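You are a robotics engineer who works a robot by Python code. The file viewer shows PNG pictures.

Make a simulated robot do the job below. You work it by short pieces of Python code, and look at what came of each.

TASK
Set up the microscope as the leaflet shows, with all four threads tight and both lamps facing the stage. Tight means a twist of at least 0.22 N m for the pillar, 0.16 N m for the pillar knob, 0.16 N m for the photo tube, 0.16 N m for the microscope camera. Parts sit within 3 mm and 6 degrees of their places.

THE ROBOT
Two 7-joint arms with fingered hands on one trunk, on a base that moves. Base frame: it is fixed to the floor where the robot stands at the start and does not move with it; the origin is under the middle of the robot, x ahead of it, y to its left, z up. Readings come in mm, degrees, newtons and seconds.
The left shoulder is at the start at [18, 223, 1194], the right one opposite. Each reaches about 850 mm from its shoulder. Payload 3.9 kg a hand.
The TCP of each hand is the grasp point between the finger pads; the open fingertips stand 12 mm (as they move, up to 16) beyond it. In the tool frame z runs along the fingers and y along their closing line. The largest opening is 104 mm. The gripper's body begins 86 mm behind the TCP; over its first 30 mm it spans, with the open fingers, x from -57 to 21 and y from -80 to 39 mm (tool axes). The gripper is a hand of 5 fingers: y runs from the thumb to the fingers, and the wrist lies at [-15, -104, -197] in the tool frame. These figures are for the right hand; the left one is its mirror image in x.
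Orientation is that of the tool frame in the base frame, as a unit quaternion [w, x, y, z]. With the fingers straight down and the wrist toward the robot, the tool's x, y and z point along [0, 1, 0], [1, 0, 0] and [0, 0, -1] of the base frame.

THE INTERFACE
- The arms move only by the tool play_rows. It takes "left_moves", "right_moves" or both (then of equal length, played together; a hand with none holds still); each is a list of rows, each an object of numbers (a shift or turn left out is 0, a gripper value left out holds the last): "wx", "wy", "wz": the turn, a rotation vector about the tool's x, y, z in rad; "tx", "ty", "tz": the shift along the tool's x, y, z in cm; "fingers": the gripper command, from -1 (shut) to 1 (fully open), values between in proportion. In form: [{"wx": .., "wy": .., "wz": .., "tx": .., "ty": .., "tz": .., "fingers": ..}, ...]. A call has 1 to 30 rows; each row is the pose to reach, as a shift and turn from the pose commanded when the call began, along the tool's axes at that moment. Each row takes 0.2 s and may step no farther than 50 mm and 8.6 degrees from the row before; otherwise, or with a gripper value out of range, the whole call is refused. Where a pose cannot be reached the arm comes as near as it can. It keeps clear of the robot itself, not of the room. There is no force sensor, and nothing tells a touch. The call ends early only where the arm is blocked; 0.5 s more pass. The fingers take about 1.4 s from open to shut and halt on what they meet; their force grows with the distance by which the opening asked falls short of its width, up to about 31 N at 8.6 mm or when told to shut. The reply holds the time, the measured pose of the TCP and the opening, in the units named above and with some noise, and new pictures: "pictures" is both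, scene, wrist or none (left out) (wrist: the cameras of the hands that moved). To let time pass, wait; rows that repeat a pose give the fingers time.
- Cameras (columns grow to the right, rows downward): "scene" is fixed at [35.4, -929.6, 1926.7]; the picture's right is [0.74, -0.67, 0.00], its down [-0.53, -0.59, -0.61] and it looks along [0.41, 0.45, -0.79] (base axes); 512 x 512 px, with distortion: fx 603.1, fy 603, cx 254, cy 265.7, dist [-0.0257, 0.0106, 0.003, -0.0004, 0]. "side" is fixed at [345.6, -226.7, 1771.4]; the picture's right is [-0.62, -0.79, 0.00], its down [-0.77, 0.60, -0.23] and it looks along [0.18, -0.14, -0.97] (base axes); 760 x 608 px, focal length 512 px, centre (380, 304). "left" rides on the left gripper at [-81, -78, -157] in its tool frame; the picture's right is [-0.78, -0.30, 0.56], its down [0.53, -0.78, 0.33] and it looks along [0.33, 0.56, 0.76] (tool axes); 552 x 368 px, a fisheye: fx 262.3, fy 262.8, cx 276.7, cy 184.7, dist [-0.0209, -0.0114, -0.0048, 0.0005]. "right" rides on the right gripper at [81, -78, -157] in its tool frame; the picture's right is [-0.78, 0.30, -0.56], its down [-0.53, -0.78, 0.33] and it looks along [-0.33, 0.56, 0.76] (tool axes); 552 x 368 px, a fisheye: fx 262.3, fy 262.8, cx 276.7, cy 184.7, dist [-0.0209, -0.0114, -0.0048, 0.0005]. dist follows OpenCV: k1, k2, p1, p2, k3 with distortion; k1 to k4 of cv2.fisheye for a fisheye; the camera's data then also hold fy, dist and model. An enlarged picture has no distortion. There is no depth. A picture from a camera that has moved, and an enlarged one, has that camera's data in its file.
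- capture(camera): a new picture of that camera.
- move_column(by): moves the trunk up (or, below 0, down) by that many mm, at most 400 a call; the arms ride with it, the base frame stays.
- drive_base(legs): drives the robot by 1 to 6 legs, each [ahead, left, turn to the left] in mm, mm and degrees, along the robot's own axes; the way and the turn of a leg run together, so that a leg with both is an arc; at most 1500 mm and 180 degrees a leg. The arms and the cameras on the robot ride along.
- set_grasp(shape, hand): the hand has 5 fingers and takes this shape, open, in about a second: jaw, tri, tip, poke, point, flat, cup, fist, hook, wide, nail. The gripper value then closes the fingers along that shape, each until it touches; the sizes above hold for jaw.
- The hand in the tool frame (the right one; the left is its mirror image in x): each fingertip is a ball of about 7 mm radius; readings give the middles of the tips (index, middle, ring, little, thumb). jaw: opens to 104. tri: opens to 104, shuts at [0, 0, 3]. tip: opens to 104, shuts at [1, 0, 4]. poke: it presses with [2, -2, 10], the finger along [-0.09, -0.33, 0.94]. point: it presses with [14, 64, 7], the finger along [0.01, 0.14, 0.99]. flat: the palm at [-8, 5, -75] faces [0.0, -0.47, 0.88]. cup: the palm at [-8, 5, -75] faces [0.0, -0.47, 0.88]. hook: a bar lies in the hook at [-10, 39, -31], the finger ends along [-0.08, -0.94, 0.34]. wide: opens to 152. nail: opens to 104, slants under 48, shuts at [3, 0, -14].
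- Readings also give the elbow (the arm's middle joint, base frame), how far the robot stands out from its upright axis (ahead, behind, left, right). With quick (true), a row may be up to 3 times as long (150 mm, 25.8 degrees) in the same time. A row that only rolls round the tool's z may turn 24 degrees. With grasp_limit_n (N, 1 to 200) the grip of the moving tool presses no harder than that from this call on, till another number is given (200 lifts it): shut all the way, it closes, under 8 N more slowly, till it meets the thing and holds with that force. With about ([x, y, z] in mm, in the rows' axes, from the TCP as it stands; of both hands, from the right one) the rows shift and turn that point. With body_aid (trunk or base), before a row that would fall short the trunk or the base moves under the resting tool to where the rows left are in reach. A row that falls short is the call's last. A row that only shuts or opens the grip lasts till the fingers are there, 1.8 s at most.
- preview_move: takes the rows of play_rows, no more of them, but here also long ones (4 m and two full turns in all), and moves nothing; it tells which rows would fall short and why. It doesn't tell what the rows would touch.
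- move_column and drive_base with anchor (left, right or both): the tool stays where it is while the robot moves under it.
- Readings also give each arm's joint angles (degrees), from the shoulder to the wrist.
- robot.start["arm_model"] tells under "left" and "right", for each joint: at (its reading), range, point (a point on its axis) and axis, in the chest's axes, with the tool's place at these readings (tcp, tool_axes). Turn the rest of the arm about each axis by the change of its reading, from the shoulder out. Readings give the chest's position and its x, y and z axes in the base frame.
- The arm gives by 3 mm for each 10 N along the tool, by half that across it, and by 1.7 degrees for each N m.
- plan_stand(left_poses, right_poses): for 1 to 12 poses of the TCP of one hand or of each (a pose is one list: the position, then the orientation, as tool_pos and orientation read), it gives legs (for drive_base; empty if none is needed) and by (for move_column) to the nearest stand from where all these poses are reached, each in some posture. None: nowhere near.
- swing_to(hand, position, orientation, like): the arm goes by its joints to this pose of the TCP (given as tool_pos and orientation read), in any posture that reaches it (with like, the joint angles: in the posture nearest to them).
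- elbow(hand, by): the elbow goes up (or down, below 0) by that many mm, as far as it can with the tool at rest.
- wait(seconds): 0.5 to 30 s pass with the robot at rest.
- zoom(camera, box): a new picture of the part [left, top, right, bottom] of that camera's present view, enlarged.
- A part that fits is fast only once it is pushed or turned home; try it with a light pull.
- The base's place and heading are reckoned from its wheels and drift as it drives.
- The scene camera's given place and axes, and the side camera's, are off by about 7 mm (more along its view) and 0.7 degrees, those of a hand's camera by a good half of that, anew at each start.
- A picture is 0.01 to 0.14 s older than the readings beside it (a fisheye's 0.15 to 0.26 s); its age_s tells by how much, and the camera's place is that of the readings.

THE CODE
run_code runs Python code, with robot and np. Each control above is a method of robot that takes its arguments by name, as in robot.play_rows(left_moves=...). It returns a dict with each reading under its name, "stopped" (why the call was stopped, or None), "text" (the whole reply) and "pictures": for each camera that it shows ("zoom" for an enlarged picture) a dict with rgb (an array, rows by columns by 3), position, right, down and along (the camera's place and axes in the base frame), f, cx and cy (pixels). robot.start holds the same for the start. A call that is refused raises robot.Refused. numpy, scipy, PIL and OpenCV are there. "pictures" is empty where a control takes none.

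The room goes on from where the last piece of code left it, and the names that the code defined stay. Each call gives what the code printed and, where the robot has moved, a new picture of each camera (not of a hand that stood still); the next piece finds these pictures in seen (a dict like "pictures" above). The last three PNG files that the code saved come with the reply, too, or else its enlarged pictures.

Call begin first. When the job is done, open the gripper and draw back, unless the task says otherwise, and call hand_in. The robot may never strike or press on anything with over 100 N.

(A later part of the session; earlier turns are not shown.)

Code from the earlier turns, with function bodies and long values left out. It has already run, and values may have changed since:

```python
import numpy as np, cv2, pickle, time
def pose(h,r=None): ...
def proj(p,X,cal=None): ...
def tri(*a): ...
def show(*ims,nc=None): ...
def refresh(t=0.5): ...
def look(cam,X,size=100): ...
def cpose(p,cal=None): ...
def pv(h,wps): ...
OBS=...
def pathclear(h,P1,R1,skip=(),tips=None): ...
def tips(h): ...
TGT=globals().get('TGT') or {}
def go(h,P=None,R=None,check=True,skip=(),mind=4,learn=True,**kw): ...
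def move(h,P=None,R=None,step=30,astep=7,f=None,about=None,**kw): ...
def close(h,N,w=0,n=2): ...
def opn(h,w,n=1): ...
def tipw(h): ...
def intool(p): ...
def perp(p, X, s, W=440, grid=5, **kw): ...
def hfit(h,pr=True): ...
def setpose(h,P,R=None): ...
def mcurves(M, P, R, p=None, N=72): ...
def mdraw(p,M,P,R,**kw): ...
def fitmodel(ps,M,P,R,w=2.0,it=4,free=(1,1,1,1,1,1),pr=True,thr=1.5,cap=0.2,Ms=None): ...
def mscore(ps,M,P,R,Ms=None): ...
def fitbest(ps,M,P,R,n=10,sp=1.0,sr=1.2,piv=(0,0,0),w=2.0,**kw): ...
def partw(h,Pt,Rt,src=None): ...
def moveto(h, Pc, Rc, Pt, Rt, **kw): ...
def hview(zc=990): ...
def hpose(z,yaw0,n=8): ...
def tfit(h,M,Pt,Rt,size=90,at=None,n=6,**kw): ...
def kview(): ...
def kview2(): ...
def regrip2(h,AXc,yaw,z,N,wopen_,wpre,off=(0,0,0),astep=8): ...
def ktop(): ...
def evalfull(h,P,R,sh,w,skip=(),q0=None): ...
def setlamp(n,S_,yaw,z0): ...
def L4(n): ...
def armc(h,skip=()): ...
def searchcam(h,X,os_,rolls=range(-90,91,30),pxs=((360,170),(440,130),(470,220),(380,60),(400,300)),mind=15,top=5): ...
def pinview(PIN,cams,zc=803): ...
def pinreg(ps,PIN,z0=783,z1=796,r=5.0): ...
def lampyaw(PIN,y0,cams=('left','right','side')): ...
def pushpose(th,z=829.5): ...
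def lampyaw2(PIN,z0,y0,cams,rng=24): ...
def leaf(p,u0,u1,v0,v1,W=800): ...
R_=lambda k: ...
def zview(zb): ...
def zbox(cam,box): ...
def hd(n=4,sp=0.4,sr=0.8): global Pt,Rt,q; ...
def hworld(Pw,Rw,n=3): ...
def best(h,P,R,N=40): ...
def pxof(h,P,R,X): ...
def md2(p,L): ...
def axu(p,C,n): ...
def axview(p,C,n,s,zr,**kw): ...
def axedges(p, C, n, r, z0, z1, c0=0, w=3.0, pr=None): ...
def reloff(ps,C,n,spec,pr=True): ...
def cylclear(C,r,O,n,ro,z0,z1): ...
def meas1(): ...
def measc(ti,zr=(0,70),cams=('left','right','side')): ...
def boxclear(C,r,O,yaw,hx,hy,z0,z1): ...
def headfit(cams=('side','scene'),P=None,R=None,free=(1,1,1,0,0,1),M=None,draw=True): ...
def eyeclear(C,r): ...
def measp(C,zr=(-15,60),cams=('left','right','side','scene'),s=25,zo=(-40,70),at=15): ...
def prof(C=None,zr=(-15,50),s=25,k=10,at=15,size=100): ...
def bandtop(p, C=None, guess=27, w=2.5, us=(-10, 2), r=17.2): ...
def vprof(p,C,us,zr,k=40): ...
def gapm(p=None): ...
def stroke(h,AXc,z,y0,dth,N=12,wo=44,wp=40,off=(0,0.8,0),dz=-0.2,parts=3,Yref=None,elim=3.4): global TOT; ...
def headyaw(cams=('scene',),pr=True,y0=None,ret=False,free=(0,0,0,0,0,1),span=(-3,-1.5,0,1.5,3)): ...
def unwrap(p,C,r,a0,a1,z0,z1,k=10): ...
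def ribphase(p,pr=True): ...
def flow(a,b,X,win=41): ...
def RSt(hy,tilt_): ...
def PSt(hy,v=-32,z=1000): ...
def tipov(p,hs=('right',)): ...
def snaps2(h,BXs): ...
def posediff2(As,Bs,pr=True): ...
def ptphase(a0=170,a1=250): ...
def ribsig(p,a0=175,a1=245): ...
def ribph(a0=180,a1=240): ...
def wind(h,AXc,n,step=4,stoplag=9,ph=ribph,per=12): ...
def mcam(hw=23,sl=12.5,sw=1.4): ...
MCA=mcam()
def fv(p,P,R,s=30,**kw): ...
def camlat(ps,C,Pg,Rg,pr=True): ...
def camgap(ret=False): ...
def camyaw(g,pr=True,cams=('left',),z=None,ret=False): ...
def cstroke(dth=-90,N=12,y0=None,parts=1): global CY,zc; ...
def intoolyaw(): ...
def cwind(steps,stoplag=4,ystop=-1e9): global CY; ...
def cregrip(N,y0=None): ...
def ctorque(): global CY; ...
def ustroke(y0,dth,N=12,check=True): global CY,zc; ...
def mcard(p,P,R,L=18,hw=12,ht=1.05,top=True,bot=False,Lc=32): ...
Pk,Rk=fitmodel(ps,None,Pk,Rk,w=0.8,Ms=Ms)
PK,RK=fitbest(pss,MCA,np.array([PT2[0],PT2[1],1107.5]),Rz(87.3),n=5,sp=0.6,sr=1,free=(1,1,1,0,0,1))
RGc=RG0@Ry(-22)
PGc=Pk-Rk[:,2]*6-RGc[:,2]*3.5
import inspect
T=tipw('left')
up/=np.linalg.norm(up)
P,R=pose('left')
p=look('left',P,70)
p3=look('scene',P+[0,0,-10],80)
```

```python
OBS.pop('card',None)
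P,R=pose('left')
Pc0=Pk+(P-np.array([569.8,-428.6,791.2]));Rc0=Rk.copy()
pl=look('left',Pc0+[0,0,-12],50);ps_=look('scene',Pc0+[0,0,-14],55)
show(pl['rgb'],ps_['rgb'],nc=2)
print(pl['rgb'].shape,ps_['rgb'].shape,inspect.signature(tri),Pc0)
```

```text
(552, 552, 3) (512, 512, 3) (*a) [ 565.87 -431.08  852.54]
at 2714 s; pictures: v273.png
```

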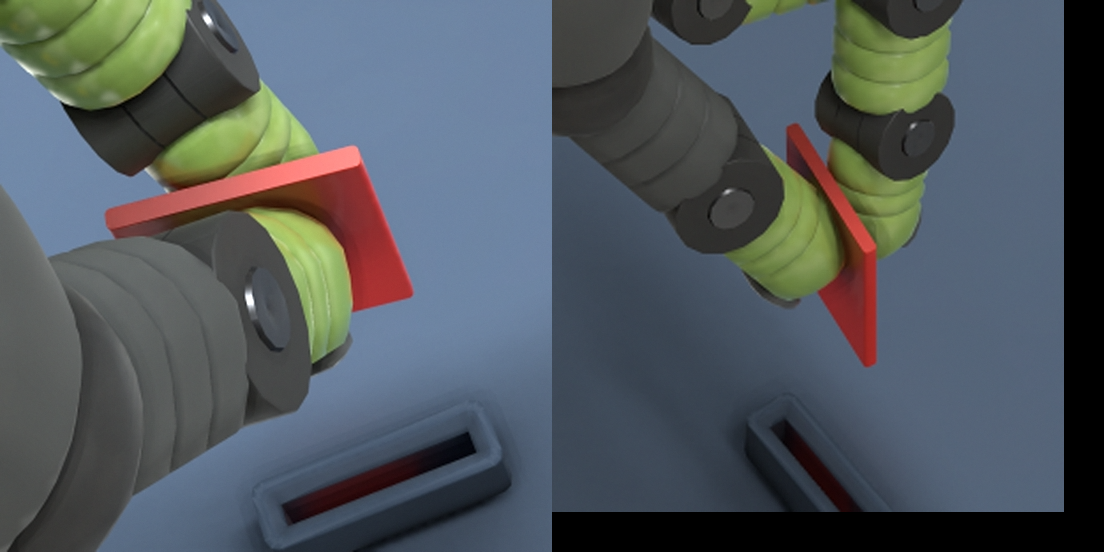

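```python
from scipy.optimize import least_squares
from scipy.spatial.transform import Rotation as Rot
hw,ht,Lc=11.85,0.95,31.85
ptsL=[((-hw,ht,0),(361,164)),((-hw,-ht,0),(355,146.5)),((hw,-ht,0),(106,210)),((hw,ht,0),(108,228)),((-hw,ht,-Lc),(413,295))]
ptsS=[((hw,ht,0),(235,128)),((hw,-ht,0),(245,123)),((-hw,ht,0),(311,255)),((-hw,-ht,0),(325,249)),((-hw,ht,-Lc),(314,368)),((-hw,-ht,-Lc),(324,363))]
def res(x):
    Rr=Rc0@Rot.from_rotvec(x[3:6]).as_matrix();Pp=Pc0+x[:3];o=[]
    for X,uv in ptsL:o+=list(proj(pl,Pp+Rr@np.array(X))-uv)
    for X,uv in ptsS:o+=list(proj(ps_,Pp+x[6:9]+Rr@np.array(X))-uv)
    return np.array(o+list(x[6:9]*1.0))
s=least_squares(res,np.zeros(9));x=s.x;print(x[:3],np.degrees(x[3:6]),x[6:],np.round(s.fun,1))
Pc1=Pc0+x[:3];Rc1=Rc0@Rot.from_rotvec(x[3:6]).as_matrix();print(Rc1)
Ptc=R.T@(Pc1-P);Rtc=R.T@Rc1;print(Ptc,Rtc)
ML=[('l',(-11,1.05,0),(11,1.05,0)),('l',(-11,-1.05,0),(11,-1.05,0)),('l',(-11.85,0.9,-1),(-11.85,0.9,-31)),('l',(-11,1.0,-32),(-6,1.0,-32)),('l',(12,-0.7,0),(12,0.7,0))]
MS=[('l',(-11,1.05,0),(11,1.05,0)),('l',(-11,-1.05,0),(11,-1.05,0)),('l',(-11.85,-0.9,-1),(-11.85,-0.9,-31)),('l',(-11.85,0.9,-1),(-11.85,0.9,-31)),('l',(-11,1.0,-32),(3,1.0,-32)),('l',(11.85,0.9,-1),(11.85,0.9,-9))]
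show(mdraw(pl,ML,Pc1,Rc1),mdraw(ps_,MS,Pc1+x[6:9],Rc1),nc=2)
```

```text
[ 3.53 -0.09  0.45] [ 2.95 -0.78 -7.66] [-0.55  0.04 -0.48] [-0.6  0.5  1.3 -0.5 -0.1 -0.9  0.5 -0.2 -1.1  1.3 -1.7  0.4  0.1  0.1  0.9 -1.3 -1.3 -0.7  0.3  0.9  1.9  0.5 -0.5  0.  -0.5]
[[ 0.27 -0.96 -0.06]
 [ 0.96  0.27  0.  ]
 [ 0.01 -0.06  1.  ]]
[-3.21  3.22 -4.04] [[ 0.91  0.1  -0.39]
 [ 0.13 -0.99  0.05]
 [-0.38 -0.1  -0.92]]
at 2714 s; pictures: v274.png
```

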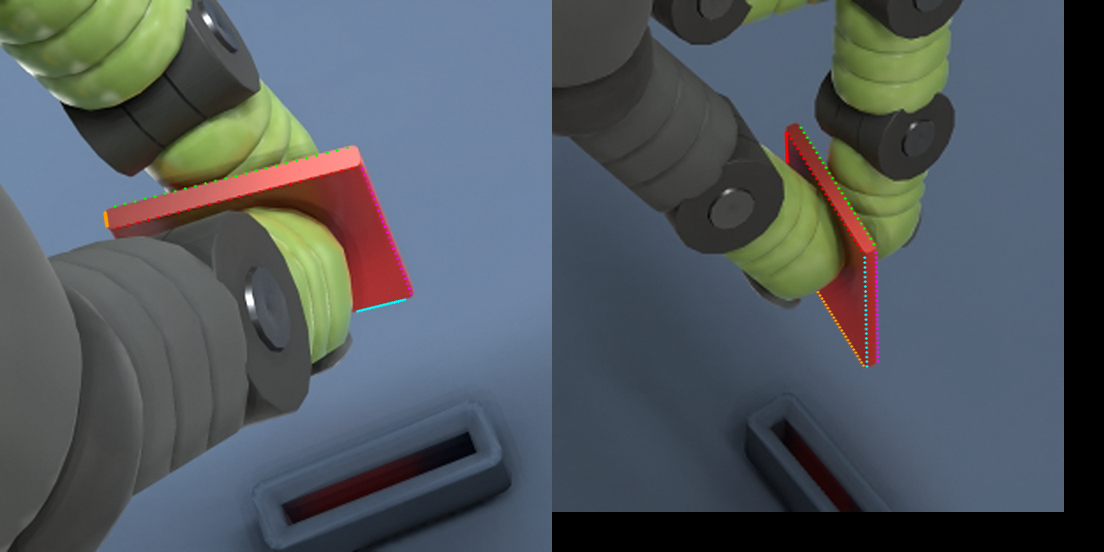

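```python
def handfor(Pc,Rc,Pt=None,Rt=None):
    Pt=Ptc if Pt is None else Pt;Rt=Rtc if Rt is None else Rt
    Rh=Rc@Rt.T;return Pc-Rh@Pt,Rh
for g in (40,2,-14):
    Ph,Rh=handfor(PK+[0,0,32+g],RK);print(g,Ph)
print(Rh)
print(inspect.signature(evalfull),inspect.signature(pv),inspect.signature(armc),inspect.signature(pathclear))
for g in (60,2,-14):
    Ph,Rh=handfor(PK+[0,0,32+g],RK)
    try:print(g,evalfull('left',Ph,Rh))
    except Exception as e:print('E',e)
```

```text
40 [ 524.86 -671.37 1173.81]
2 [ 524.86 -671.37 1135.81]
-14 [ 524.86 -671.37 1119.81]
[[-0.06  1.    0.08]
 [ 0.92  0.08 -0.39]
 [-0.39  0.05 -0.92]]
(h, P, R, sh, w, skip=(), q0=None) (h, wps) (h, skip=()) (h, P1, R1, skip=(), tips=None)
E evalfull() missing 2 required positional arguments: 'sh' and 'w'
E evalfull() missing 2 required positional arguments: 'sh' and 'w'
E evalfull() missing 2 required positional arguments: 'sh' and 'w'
at 2714 s; pictures: none, as the robot has not moved
```

```python
for g in (60,2,-14):
    Ph,Rh=handfor(PK+[0,0,32+g],RK)
    print(g,evalfull('left',Ph,Rh,'tip',2))
Ph,Rh=handfor(PK+[0,0,32+60],RK)
W1=np.array([560,-440,1000.]);W2=np.array([540,-480,1190.])
print(pv('left',[(W1,RGc),(W2,Rh),(Ph,Rh),(handfor(PK+[0,0,18],RK)[0],Rh)]))
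print(pose('right'),robot.start.keys())
```

```text
60 ([(75.0, 'cam2'), (98.2, 'ep0')], 10, [110, -13, -86, 84, 65, -81, 113], (221.8, 'ep1'))
2 ([(17.0, 'cam2'), (51.6, 'ep1')], 9, [100, -14, -87, 87, 54, -84, 115], (164.4, 'ep1'))
-14 ([(1.0, 'cam2'), (39.0, 'ep1')], 9, [97, -14, -87, 88, 51, -84, 115], (148.6, 'ep1'))
None
(array([ 618.4, -776.1, 1041.5]), array([[-0.33,  0.94,  0.02],
       [ 0.38,  0.12,  0.92],
       [ 0.87,  0.31, -0.39]])) dict_keys(['stopped', 'text', 't', 'left_tool_pos', 'left_orientation', 'left_gripper_width', 'left_shape', 'left_fingertips', 'left_joint angles', 'left_elbow', 'right_tool_pos', 'right_orientation', 'right_gripper_width', 'right_shape', 'right_fingertips', 'right_joint angles', 'right_elbow', 'trunk travel left (down, up)', 'robot x, y, heading', 'stands out', 'chest position', 'chest axes', 'pictures', 'arm_model'])
at 2714 s; pictures: scene, side
```

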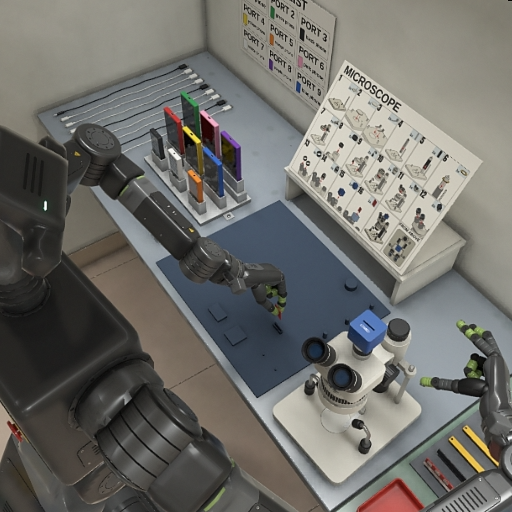

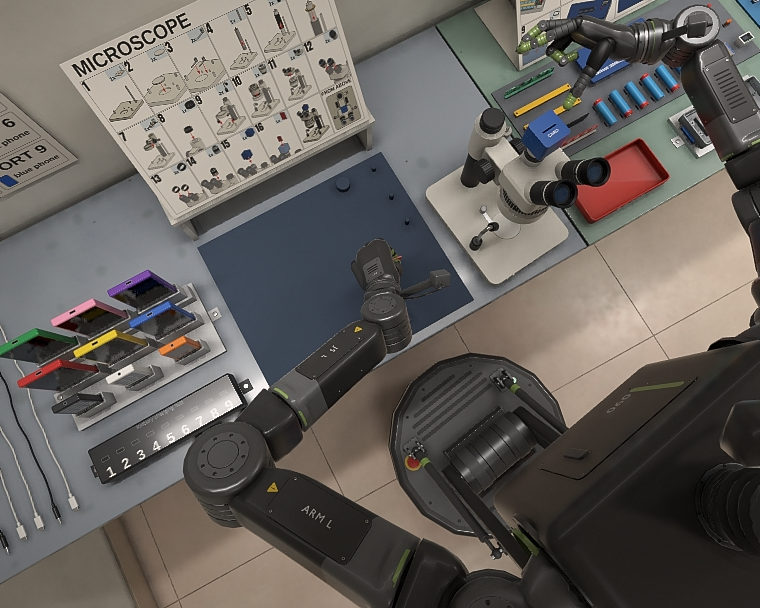

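```python
r=go('left',W1,RGc,step=25)
r=go('left',W2,Rh,step=25)
print(r['stopped'],r['trunk travel left (down, up)'],armc('left'))
refresh(0.6)
P,R=pose('left');Pc,Rc=P+R@Ptc,R@Rtc
pl=look('left',Pc+[0,0,-12],50)
show(mdraw(pl,ML,Pc,Rc))
print(pose('right'))
```

```text
left P [ 560.3 -440.9 1001. ] err [ 0.3 -0.9  1. ] rot [-0.17  0.02 -0.2 ] w 0.1 q [  89   32 -104  119   34  -56  107]
left P [ 539.2 -480.2 1189. ] err [-0.8 -0.2 -1. ] rot [-0.14 -0.15 -0.26] w 0.1 q [111  22 -88 116  67 -78 112]
arm clear [(289.9, 'ep1'), (318.8, 'cam2')]
None [-357.0, 35.0] None
(array([ 618.4, -776.2, 1041.5]), array([[-0.33,  0.94,  0.02],
       [ 0.38,  0.12,  0.92],
       [ 0.87,  0.31, -0.39]]))
at 2718 s; pictures: scene, left, side, v275.png
```

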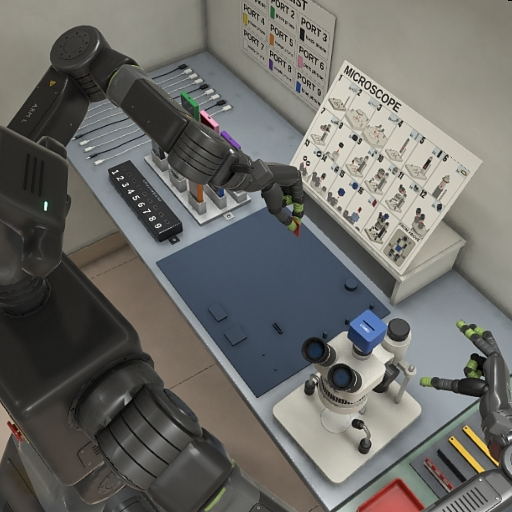

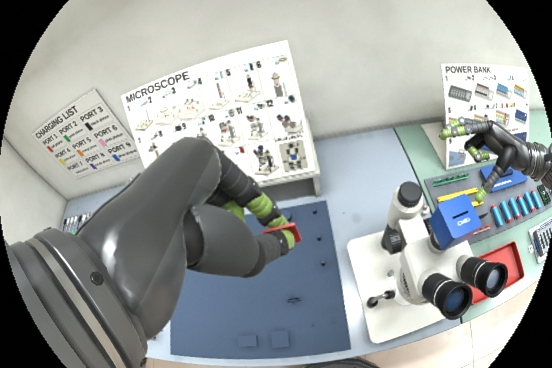

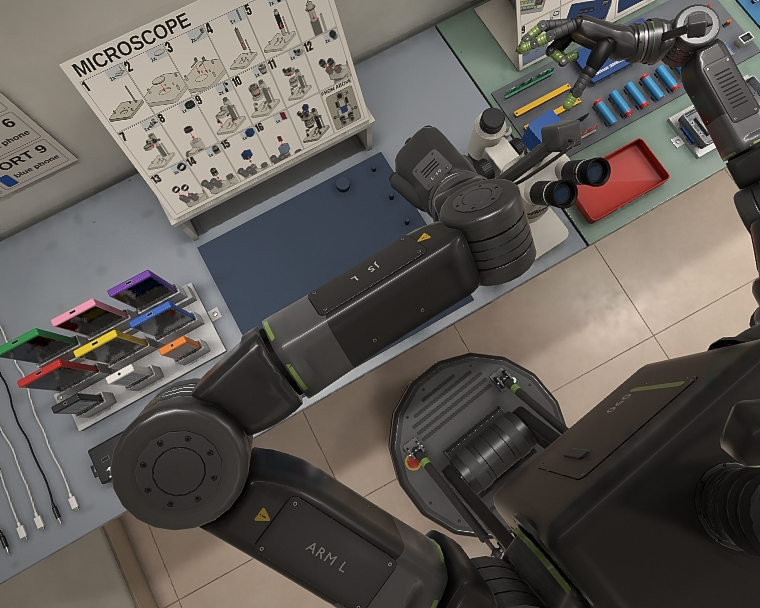

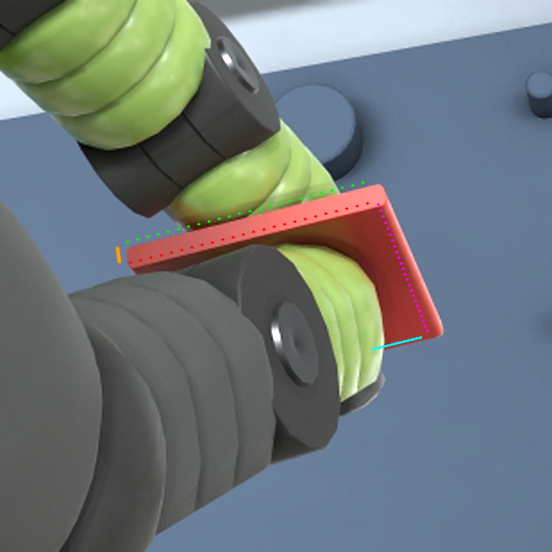

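```python
q=intool(pl)
Ptc2,Rtc2=fitbest([q],ML,Ptc+np.array([-0.8,-0.8,0]),Rtc,n=8,free=(1,1,1,0,0,0))
print(Ptc2)
a=zbox('scene',(350,185,400,235));b=zbox('scene',(362,210,422,270))
show(mdraw(q,ML,Ptc2,Rtc2),a['rgb'],b['rgb'],nc=3)
```

```text
scores [367, 367, 367, 367, 367, 367]
model [-5.72  0.15 -6.91] tilt [23.16 -3.18] yaw 7.96 med 0.07 N 126 in 96
[-5.72  0.15 -6.91]
at 2718 s; pictures: v276.png
```

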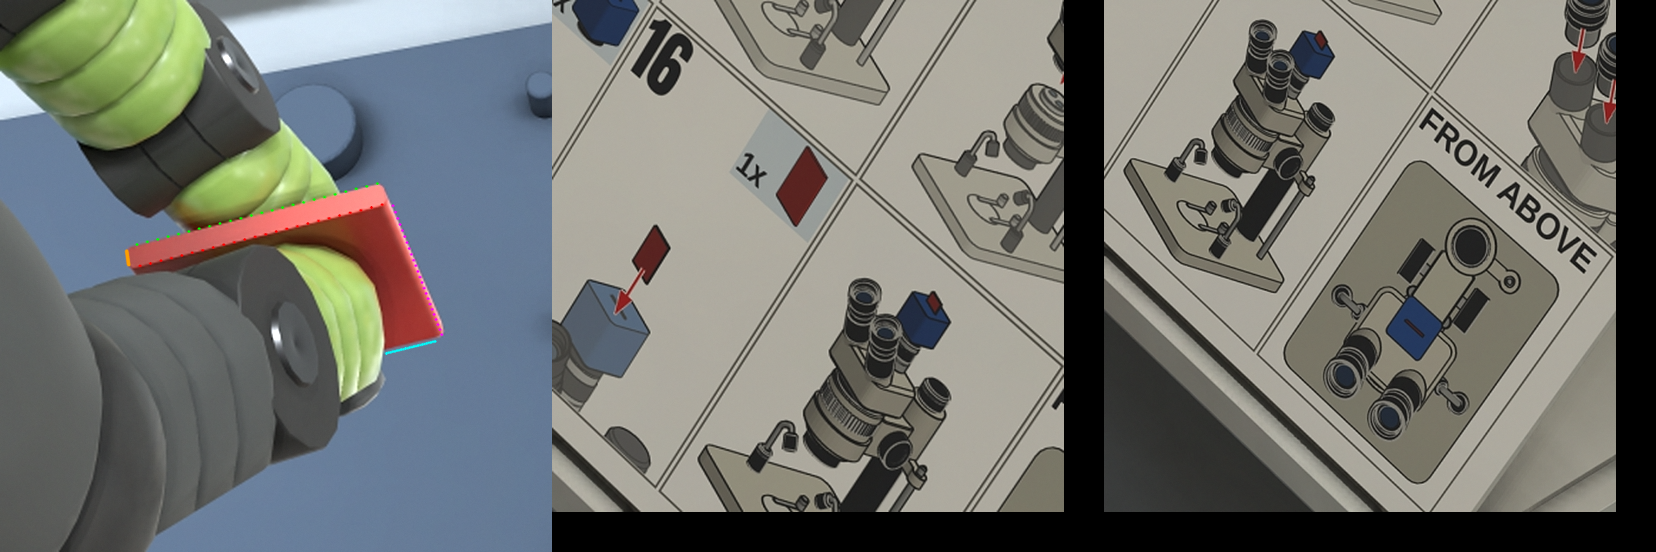

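```python
Ph,Rh=handfor(PK+[0,0,32+55],RK)
r=go('left',Ph,Rh,step=25)
Ph,Rh=handfor(PK+[0,0,32+15],RK)
r=go('left',Ph,Rh,step=12)
print(r['trunk travel left (down, up)']);armc('left')
refresh(0.6)
P,R=pose('left');Pc,Rc=P+R@Ptc,R@Rtc
C=PK+[0,0,22]
pl=look('left',C,75);pr=look('right',C,75);ps_=look('scene',C,75)
show(pl['rgb'],pr['rgb'],ps_['rgb'],nc=3)
print(pose('right'),Pc)
```

```text
left P [ 527.1 -670.3 1189.4] err [2.24 1.07 0.59] rot [0.01 0.1  0.11] w 0.1 q [111 -12 -88  86  66 -80 115]
left P [ 526.  -670.6 1149.7] err [1.14 0.77 0.89] rot [-0.16  0.08  0.02] w 0.1 q [108 -13 -92  88  62 -78 119]
[-357.0, 35.0]
arm clear [(179.2, 'ep1'), (192.8, 'ep0')]
(array([ 618.5, -776.3, 1041.4]), array([[-0.33,  0.94,  0.02],
       [ 0.38,  0.12,  0.92],
       [ 0.87,  0.31, -0.39]])) [ 528.97 -671.6  1154.73]
at 2722 s; pictures: scene, left, side, v277.png
```

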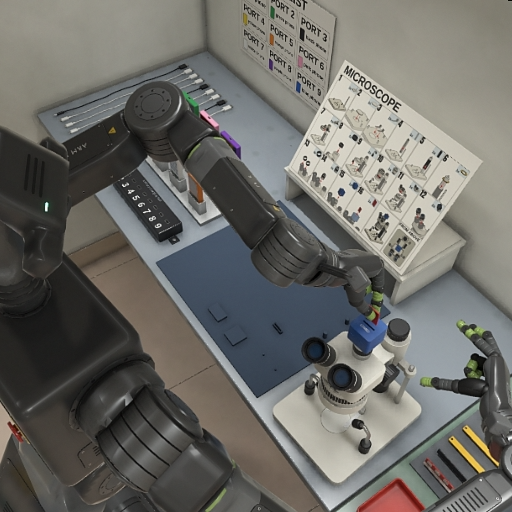

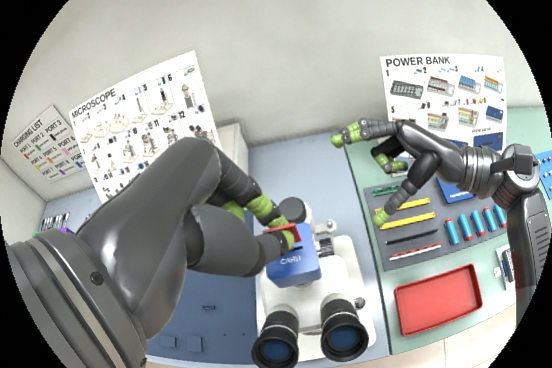

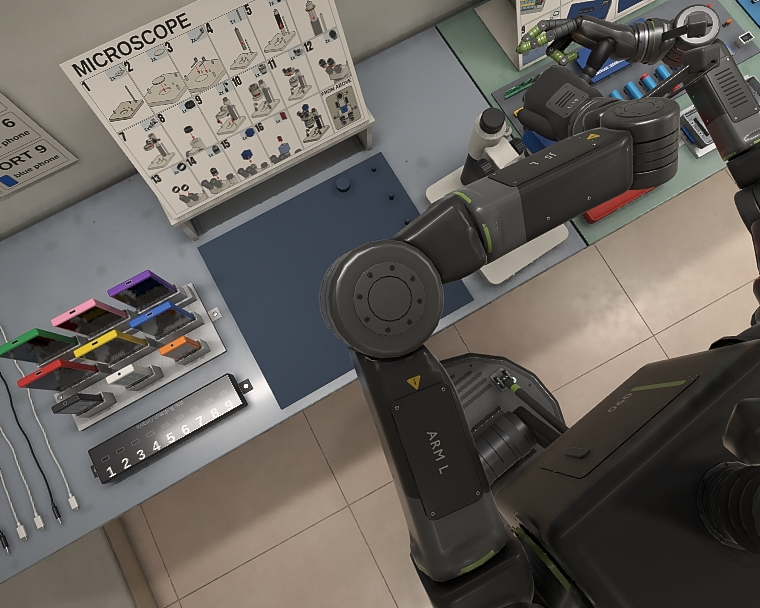

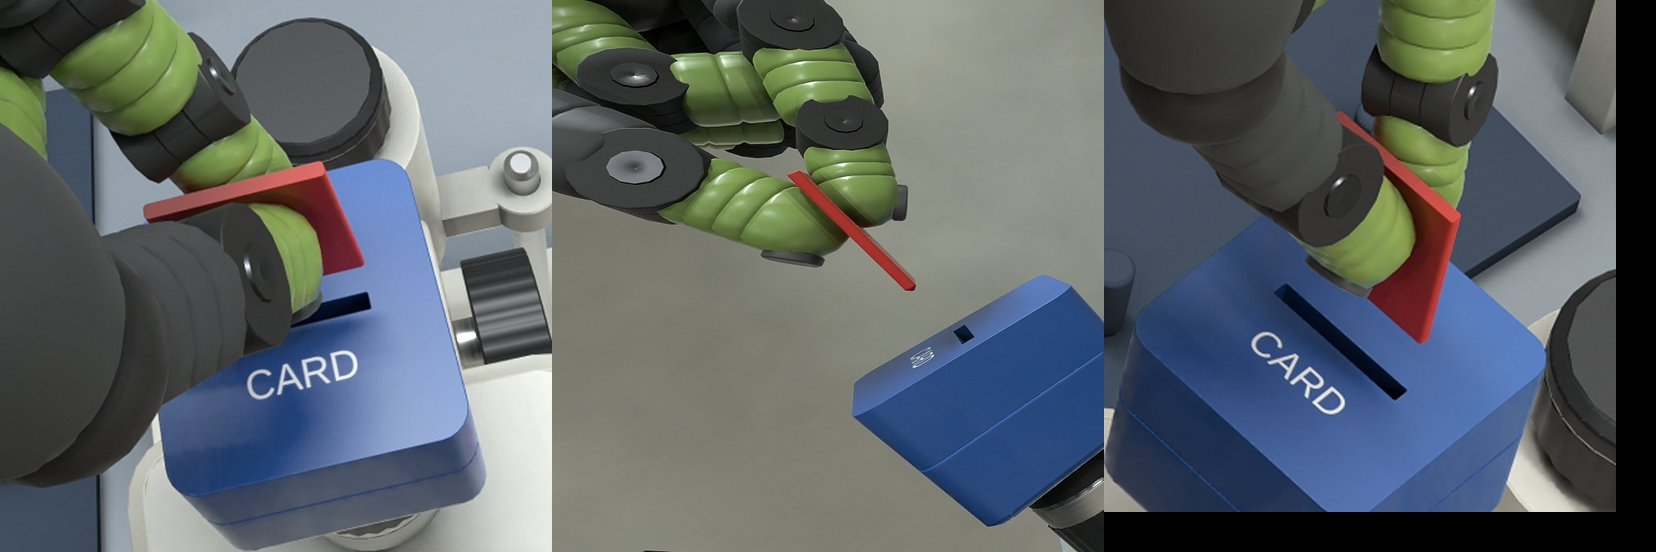

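```python
print(MCA)
MSL=[('l',(-11.5,1.4,0),(11.5,1.4,0)),('l',(-11.5,-1.4,0),(11.5,-1.4,0)),('l',(12.3,-1.1,0),(12.3,1.1,0)),('l',(-12.3,-1.1,0),(-12.3,1.1,0))]
def boxw(p,P,R,hw=12,ht=1.05,L=32,col=(0,255,0),im=None):
    im=p['rgb'].copy() if im is None else im
    Cn=[(sx*hw,sy*ht,z) for z in (0,-L) for sx,sy in ((-1,-1),(-1,1),(1,1),(1,-1))]
    uv=[proj(p,P+R@np.array(c,float)) for c in Cn]
    for i,j in [(0,1),(1,2),(2,3),(3,0),(4,5),(5,6),(6,7),(7,4),(0,4),(1,5),(2,6),(3,7)]:
        cv2.line(im,tuple(int(x*8) for x in uv[i]),tuple(int(x*8) for x in uv[j]),col,1,cv2.LINE_AA,3)
    return im
ims=[boxw(p,PK,RK,12.3,1.4,0,(255,255,0),boxw(p,Pc,Rc)) for p in (pl,pr,ps_)]
show(*ims,nc=3)
```

```text
[('l', (-17, 23, 0), (17, 23, 0)), ('l', (-17, -23, 0), (17, -23, 0)), ('l', (23, -17, 0), (23, 17, 0)), ('l', (-23, -17, 0), (-23, 17, 0)), ('l', (-11.5, 1.4, 0), (11.5, 1.4, 0)), ('l', (-11.5, -1.4, 0), (11.5, -1.4, 0))]
at 2722 s; pictures: v278.png
```

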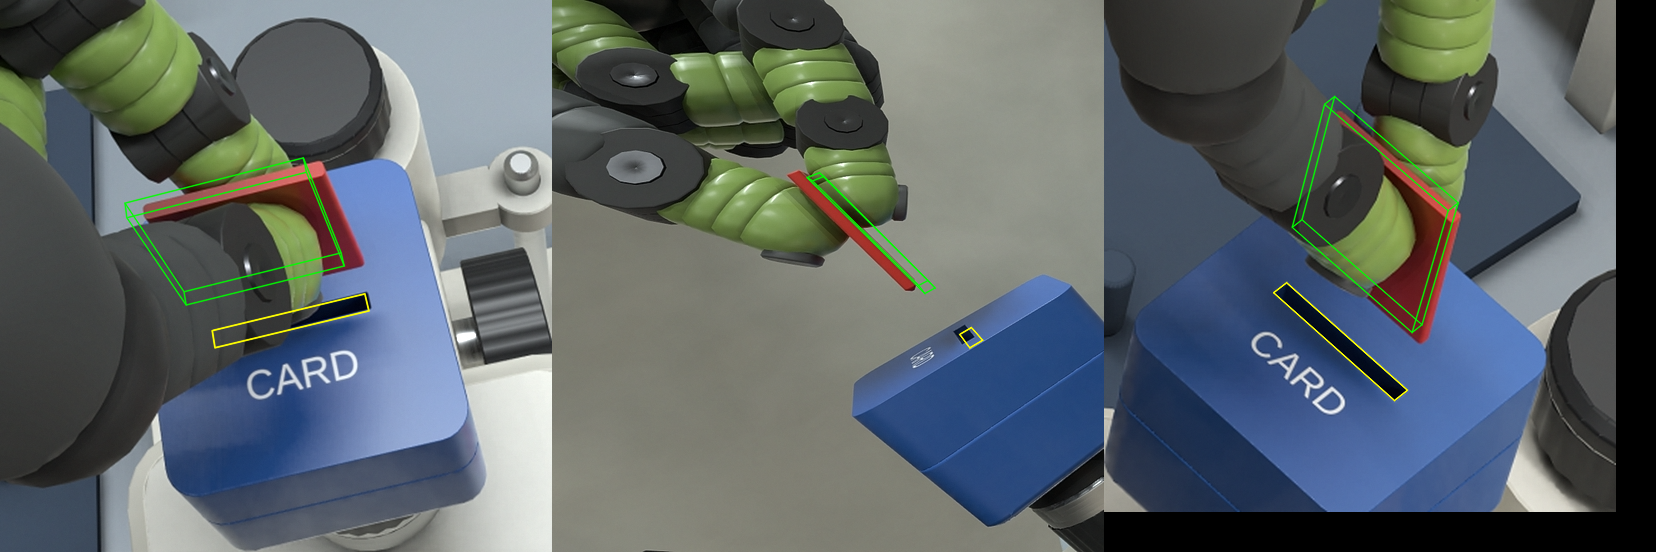

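```python
print(pl.keys(),ps_.keys())
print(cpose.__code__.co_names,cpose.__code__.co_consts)
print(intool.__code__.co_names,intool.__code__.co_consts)
for p in (pl,pr,ps_):
    o,_=cpose(p);q=dict(p);q['position']=np.array(p['position'])+[1,0,0];print(cpose(q)[0]-o,o,RK.T@(o-PK))
```

```text
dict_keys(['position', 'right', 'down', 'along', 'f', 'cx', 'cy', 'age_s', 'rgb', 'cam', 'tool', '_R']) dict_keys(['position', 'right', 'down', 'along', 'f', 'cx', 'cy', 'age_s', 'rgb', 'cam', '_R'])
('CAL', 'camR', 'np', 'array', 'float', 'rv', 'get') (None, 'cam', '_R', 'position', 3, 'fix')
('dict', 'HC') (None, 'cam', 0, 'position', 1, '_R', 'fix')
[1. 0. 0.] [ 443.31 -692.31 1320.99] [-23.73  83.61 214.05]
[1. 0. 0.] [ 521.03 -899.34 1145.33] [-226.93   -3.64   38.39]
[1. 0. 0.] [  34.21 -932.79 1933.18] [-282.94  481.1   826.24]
at 2722 s; pictures: none, as the robot has not moved
```

```python
from scipy.ndimage import map_coordinates,gaussian_filter
from scipy.spatial import ConvexHull
def pxmm(p,X):
    o,Rc_=cpose(p);return p['f']/((X-o)@Rc_[:,2])
def prof(ch,uv,n,w):
    t=np.arange(-w-4,w+4.01,0.25);v=map_coordinates(ch,[uv[1]+t*n[1],uv[0]+t*n[0]],order=1,mode='nearest');return t,v
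def edge1(ch,uv,n,w,ok):
    t,v=prof(ch,uv,n,w);g=-np.gradient(v);m=np.abs(t)<=w;i=np.argmax(np.where(m,g,-1e9))
    if i<13 or i>len(t)-14 or g[i]<=0:return None
    if not ok(v[i-12],v[i+12]):return None
    j=np.arange(i-6,i+7);wt=np.clip(g[j]-0.4*g[i],0,None);return (t[j]*wt).sum()/wt.sum()
def slotcal(p,ws=(1.6,0.8,0.5,0.4),xr=(-12.3,12.3),ends=(-1,1)):
    # returns picture with its position shifted so that the slot lies at PK
    im=p['rgb'].astype(float);ch=-gaussian_filter(im[...,2],0.7);red=im[...,0]-im[...,2]
    q=dict(p);o,Rc_=cpose(p);k=pxmm(p,PK)
    for w in ws:
        A=[];b=[];ob=[]
        Ls=[((xr[0]+1,s*1.4),(xr[1]-1,s*1.4),(0,s),24) for s in (1,-1)]+[((s*12.3,-0.9),(s*12.3,0.9),(s,0),8) for s in ends]
        for a0,a1,nn,N in Ls:
            u0=proj(q,PK+RK@np.r_[a0,0]);u1=proj(q,PK+RK@np.r_[a1,0]);d=(u1-u0)/np.linalg.norm(u1-u0);n=np.array([-d[1],d[0]])
            if n@(proj(q,PK+RK@np.r_[np.add(a0,nn),0])-u0)<0:n=-n
            for s in np.linspace(0,1,N):
                uv=u0+(u1-u0)*s;t=edge1(ch,uv,n,w*k,lambda i,o_:-i<75 and -o_>-i+35)
                if t is None:continue
                e=uv+n*(t+3)
                if map_coordinates(red,[[e[1]],[e[0]]],order=1,mode='nearest')[0]>-25:continue
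                A.append(n);b.append(t);ob.append(uv+n*t)
        if len(b)<4:print('slot: few points',p['cam']);break
        A=np.array(A);b=np.array(b)
        s=least_squares(lambda x:np.r_[A@x-b,x*0.02],np.zeros(2),loss='soft_l1',f_scale=0.6).x
        q['position']=np.array(q['position'],float)-(Rc_[:,0]*s[0]+Rc_[:,1]*s[1])/k
    q['slotpts']=np.array(ob);q['shift']=q['position']-np.array(p['position']);q['sres']=np.median(np.abs(A@s-b))/k
    return q
CR=0.35
def cardsil(p,P,R):
    Cn=np.array([(sx*(12-CR),sy*(1.05-CR),z) for z in (-CR,-32+CR) for sx,sy in ((-1,-1),(-1,1),(1,1),(1,-1))])
    uv=np.array([proj(p,P+R@c) for c in Cn]);hv=ConvexHull(uv).vertices;c0=uv.mean(0);E=[]
    for i,j in zip(hv,np.roll(hv,-1)):
        d=uv[j]-uv[i];L=np.linalg.norm(d)
        if L<3:continue
        n=np.array([-d[1],d[0]])/L
        if n@(uv[i]-c0)<0:n=-n
        E.append((Cn[i],Cn[j],n,L))
    return E
def cardfit(ps,P,R,ws=(2.0,1.2,0.6,0.4,0.3),free=(1,1,1,1,1,1),zmin=None,pr_=True):
    P=np.array(P,float);R=R.copy();fr=np.array(free,bool);piv=np.array([0,0,-16.])
    chs=[gaussian_filter(p['rgb'][...,0].astype(float)-p['rgb'][...,1:].max(2),0.7) for p in ps]
    for w in ws:
        D=[]
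        for ip,(p,ch) in enumerate(zip(ps,chs)):
            k=pxmm(p,P+R@piv)
            for a0,a1,n,L in cardsil(p,P,R):
                N=max(int(L/3),2)
                for s in (np.arange(N)+0.5)/N:
                    X=a0+(a1-a0)*s
                    if zmin is not None and (P+R@X)[2]<zmin:continue
                    kk=pxmm(p,P+R@X);uv=proj(p,P+R@X)+n*CR*kk;t=edge1(ch,uv,n,w*k,lambda i,o_:i>45 and o_<22)
                    if t is not None:D.append((ip,X,n,uv+n*t,kk))
        def rs(x):
            y=np.zeros(6);y[fr]=x;R1=R@Rot.from_rotvec(y[3:]/20).as_matrix();P1=P+R@piv+y[:3]-R1@piv
            return np.r_[[((proj(ps[ip],P1+R1@X)-e)@n)/kk+CR for ip,X,n,e,kk in D],x*0.03],P1,R1
        s=least_squares(lambda x:rs(x)[0],np.zeros(fr.sum()),loss='cauchy',f_scale=max(0.08,w/5));e,P,R=rs(s.x)
    ii=np.array([d[0] for d in D]);e=e[:len(D)]
    for ip,p in enumerate(ps):p['cardpts']=np.array([d[3] for d in D if d[0]==ip])
    if pr_:
        B=RK.T@(P+R@[0,0,-32]-PK);rv_=np.degrees(Rot.from_matrix(RK.T@R).as_rotvec())
        print('card bottom rel slot',np.round(B,2),'rot',np.round(rv_,2),[(p['cam'],int((ii==ip).sum()),round(float(np.median(np.abs(e[ii==ip]))),3) if (ii==ip).any() else None) for ip,p in enumerate(ps)])
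    return P,R
def cdraw(p,P,R):
    im=boxw(p,PK,RK,12.3,1.4,0,(255,255,0),boxw(p,P,R))
    for key,col in (('cardpts',(255,255,255)),('slotpts',(255,0,255))):
        for u in p.get(key,[]):cv2.circle(im,tuple(int(x*8) for x in u),6,col,-1,cv2.LINE_AA,3)
    return im
ql=slotcal(pl,xr=(-12.3,-2),ends=(-1,));qr=slotcal(pr);qs=slotcal(ps_)
for q in (ql,qr,qs):print(q['cam'],q['shift'],q['sres'],len(q['slotpts']))
Pc2,Rc2=cardfit([ql,qr,qs],Pc+[-1,-2,0],Rc)
show(*[cdraw(q,Pc2,Rc2) for q in (ql,qr,qs)],nc=3)
```

```text
left [-0.19  0.48 -0.1 ] 0.004569690310689089 50
right [ 0.5  -1.4  -1.35] 0.0697289236458224 61
scene [0.02 0.   0.01] 0.023269291659348 64
card bottom rel slot [-1.6   0.63 17.03] rot [-0.09  0.72  0.53] [('left', 109, 0.087), ('right', 102, 0.033), ('scene', 115, 0.062)]
at 2722 s; pictures: v279.png
```

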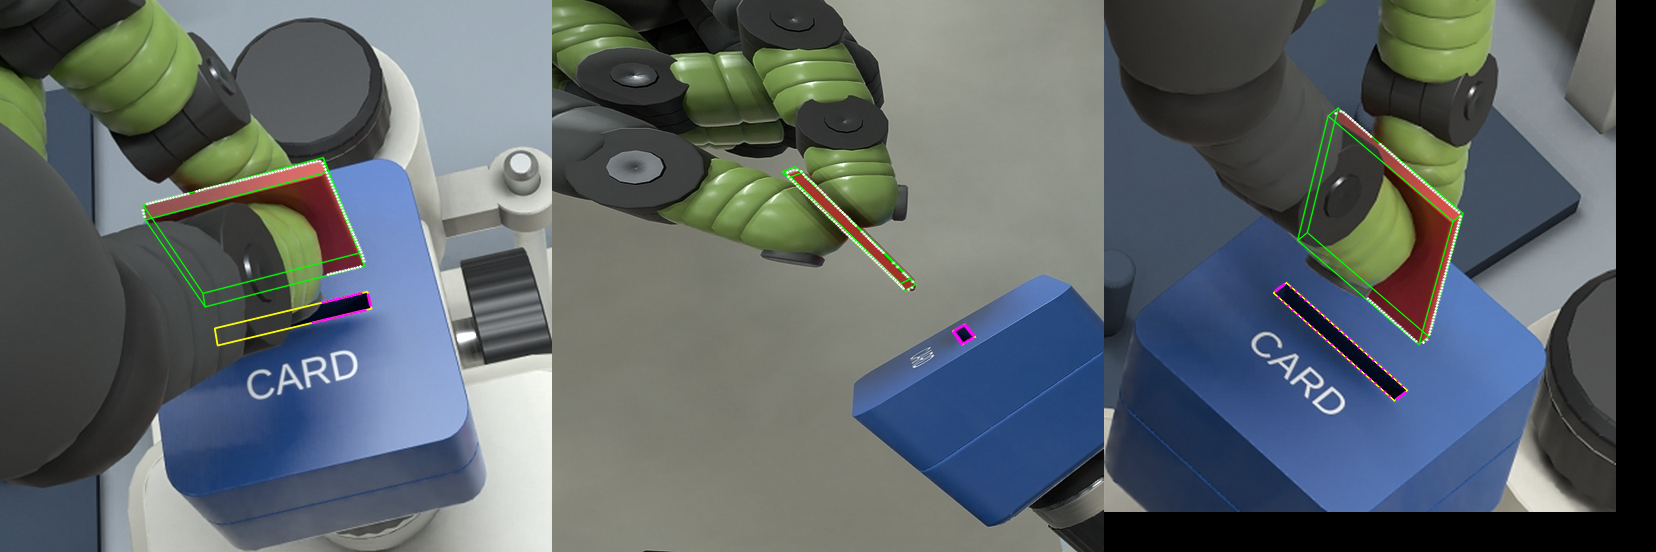

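```python
CS={'P':Pc2,'R':Rc2}
def cmeas(draw=True,size=66,zc=14,zmin=None,xl=-2,ws=(2.0,1.2,0.6,0.4,0.3)):
    refresh(0.6);C=PK+[0,0,zc]
    pl=look('left',C,size);pr=look('right',C,size);ps_=look('scene',C,size)
    qs_=[slotcal(pl,xr=(-12.3,xl),ends=(-1,)),slotcal(pr),slotcal(ps_)]
    print([(q['cam'],np.round(q['shift'],2).tolist(),round(q['sres'],2),len(q.get('slotpts',[]))) for q in qs_])
    CS['P'],CS['R']=cardfit(qs_,CS['P'],CS['R'],zmin=zmin,ws=ws);CS['q']=qs_
    if draw:show(*[cdraw(q,CS['P'],CS['R']) for q in qs_],nc=3)
def cmove(gap,dx=0,dy=0,rot=True,step=5,Rd=None):
    Rd=RK if Rd is None else Rd
    Pt_,Rt_=TGT['left'];B=CS['P']+CS['R']@[0,0,-32];Bd=PK+RK@[dx,dy,gap]
    dR=Rd@CS['R'].T if rot else np.eye(3)
    Pn=Bd+dR@(Pt_-B);Rn=dR@Rt_
    r=move('left',Pn,Rn,step=step)
    CS['R']=dR@CS['R'];CS['P']=Bd+CS['R']@[0,0,32];return r
r=cmove(4);cmeas()
```

```text
left P [ 526.4 -671.2 1135.7] err [ 0.79 -1.1  -0.11] rot [0.04 0.19 0.05] w 0.1 q [106 -13 -92  88  61 -78 118]
[('left', [-0.01, -0.63, -0.06], np.float64(0.01), 21), ('right', [0.54, -1.46, -1.38], np.float64(0.03), 21), ('scene', [0.01, 0.05, 0.03], np.float64(0.01), 20)]
card bottom rel slot [-0.44  0.28  2.53] rot [0.22 0.35 0.48] [('left', 103, 0.059), ('right', 112, 0.034), ('scene', 106, 0.048)]
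at 2724 s; pictures: scene, left, side, v280.png
```

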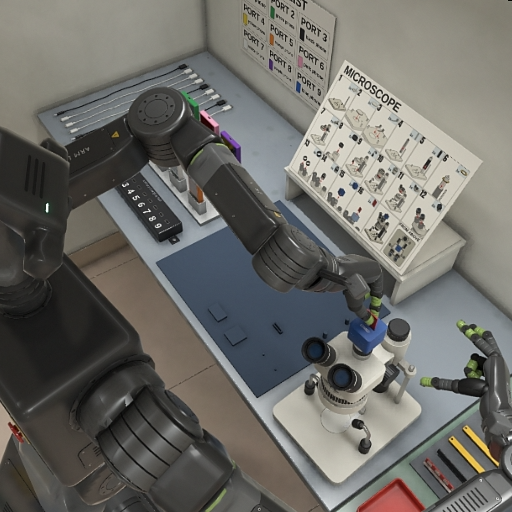

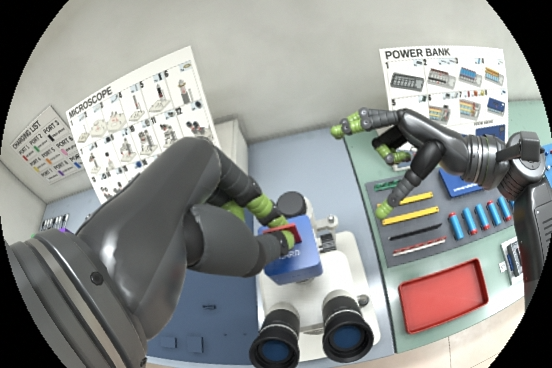

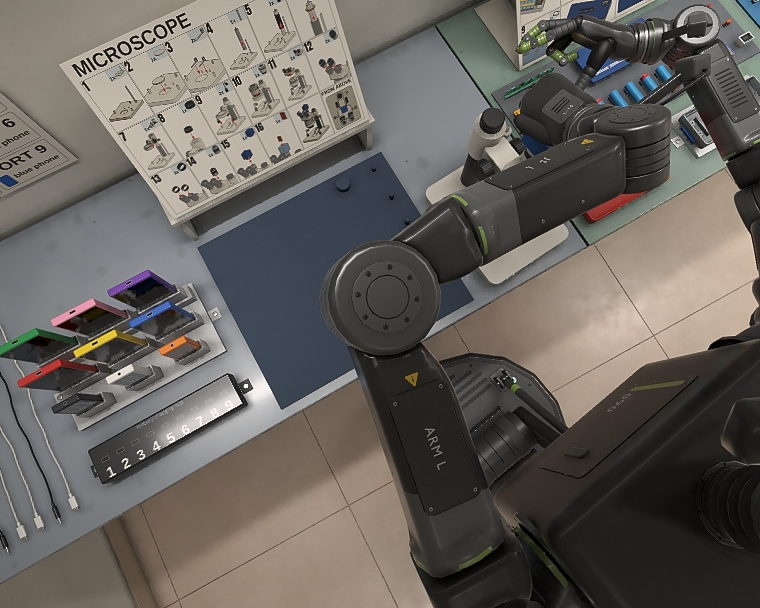

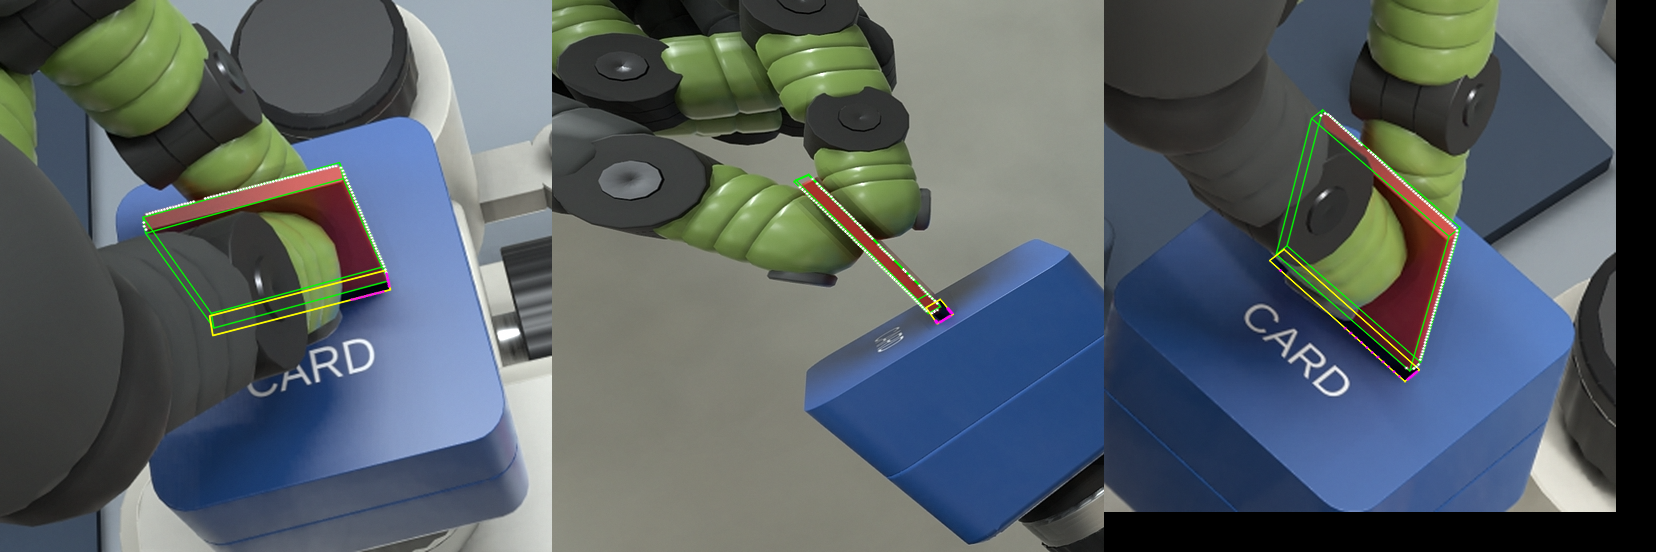

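```python
r=cmove(1.3);cmeas()
```

```text
left P [ 526.4 -668.8 1132.7] err [ 0.57  1.01 -1.89] rot [0.13 0.13 0.2 ] w 0.1 q [106 -13 -93  88  61 -78 118]
[('left', [-0.76, 0.04, -0.56], np.float64(0.0), 27), ('right', [0.54, -1.46, -1.37], np.float64(0.01), 20), ('scene', [0.01, 0.05, 0.03], np.float64(0.0), 20)]
card bottom rel slot [ 0.71 -0.11  1.13] rot [-0.15 -0.15  0.28] [('left', 103, 0.071), ('right', 97, 0.026), ('scene', 105, 0.051)]
at 2725 s; pictures: scene, side, v281.png
```

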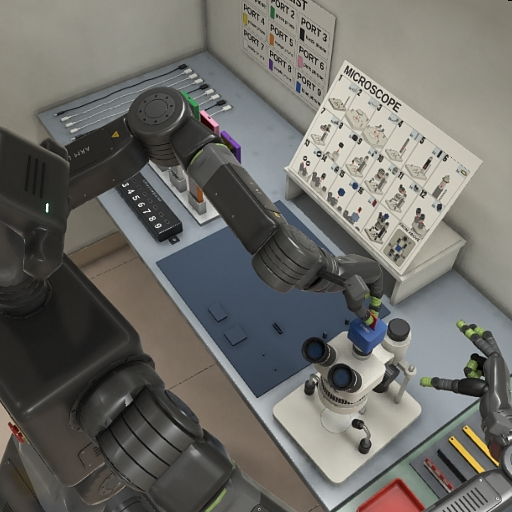

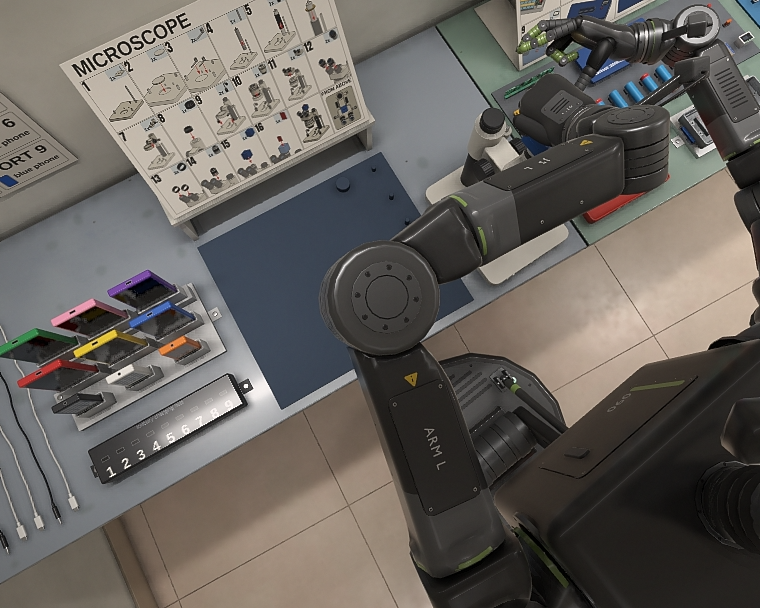

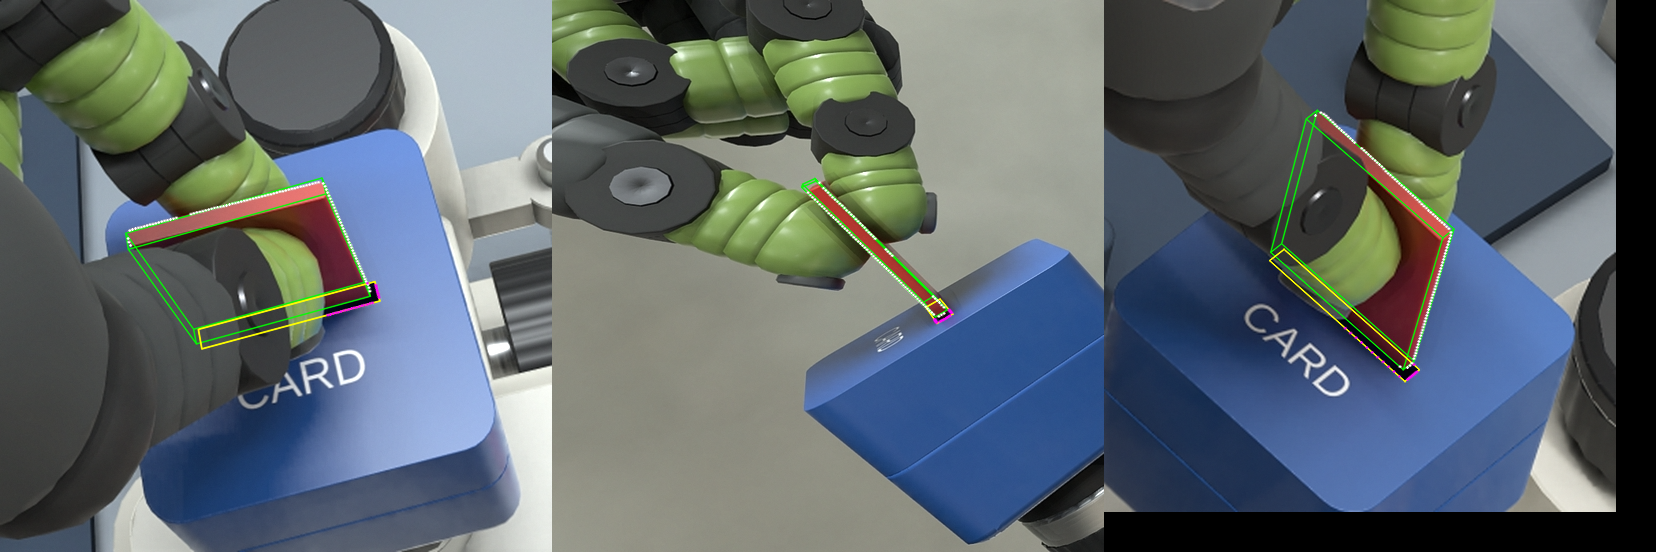

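```python
r=cmove(0.8,dx=0.15,rot=False);cmeas(draw=False)
B=RK.T@(CS['P']+CS['R']@[0,0,-32]-PK)
if abs(B[0])<0.35 and abs(B[1])<0.35:
    r=cmove(-1.2,dx=B[0]*0.5,dy=B[1]*0.5,rot=False);cmeas(zmin=PK[2]+0.5)
else:show(*[cdraw(q,CS['P'],CS['R']) for q in CS['q']],nc=3)
```

```text
left P [ 525.2 -671.3 1134.7] err [-0.49 -0.93  0.43] rot [0.13 0.13 0.2 ] w 0.1 q [106 -13 -92  88  61 -78 118]
[('left', [1.32, -1.21, 0.88], np.float64(0.04), 12), ('right', [0.61, -1.51, -1.35], np.float64(0.01), 19), ('scene', [0.32, -0.02, 0.16], np.float64(0.01), 12)]
card bottom rel slot [-0.16  0.85  2.08] rot [-0.12 -0.05  0.7 ] [('left', 91, 0.074), ('right', 93, 0.018), ('scene', 101, 0.057)]
at 2726 s; pictures: scene, side, v282.png
```

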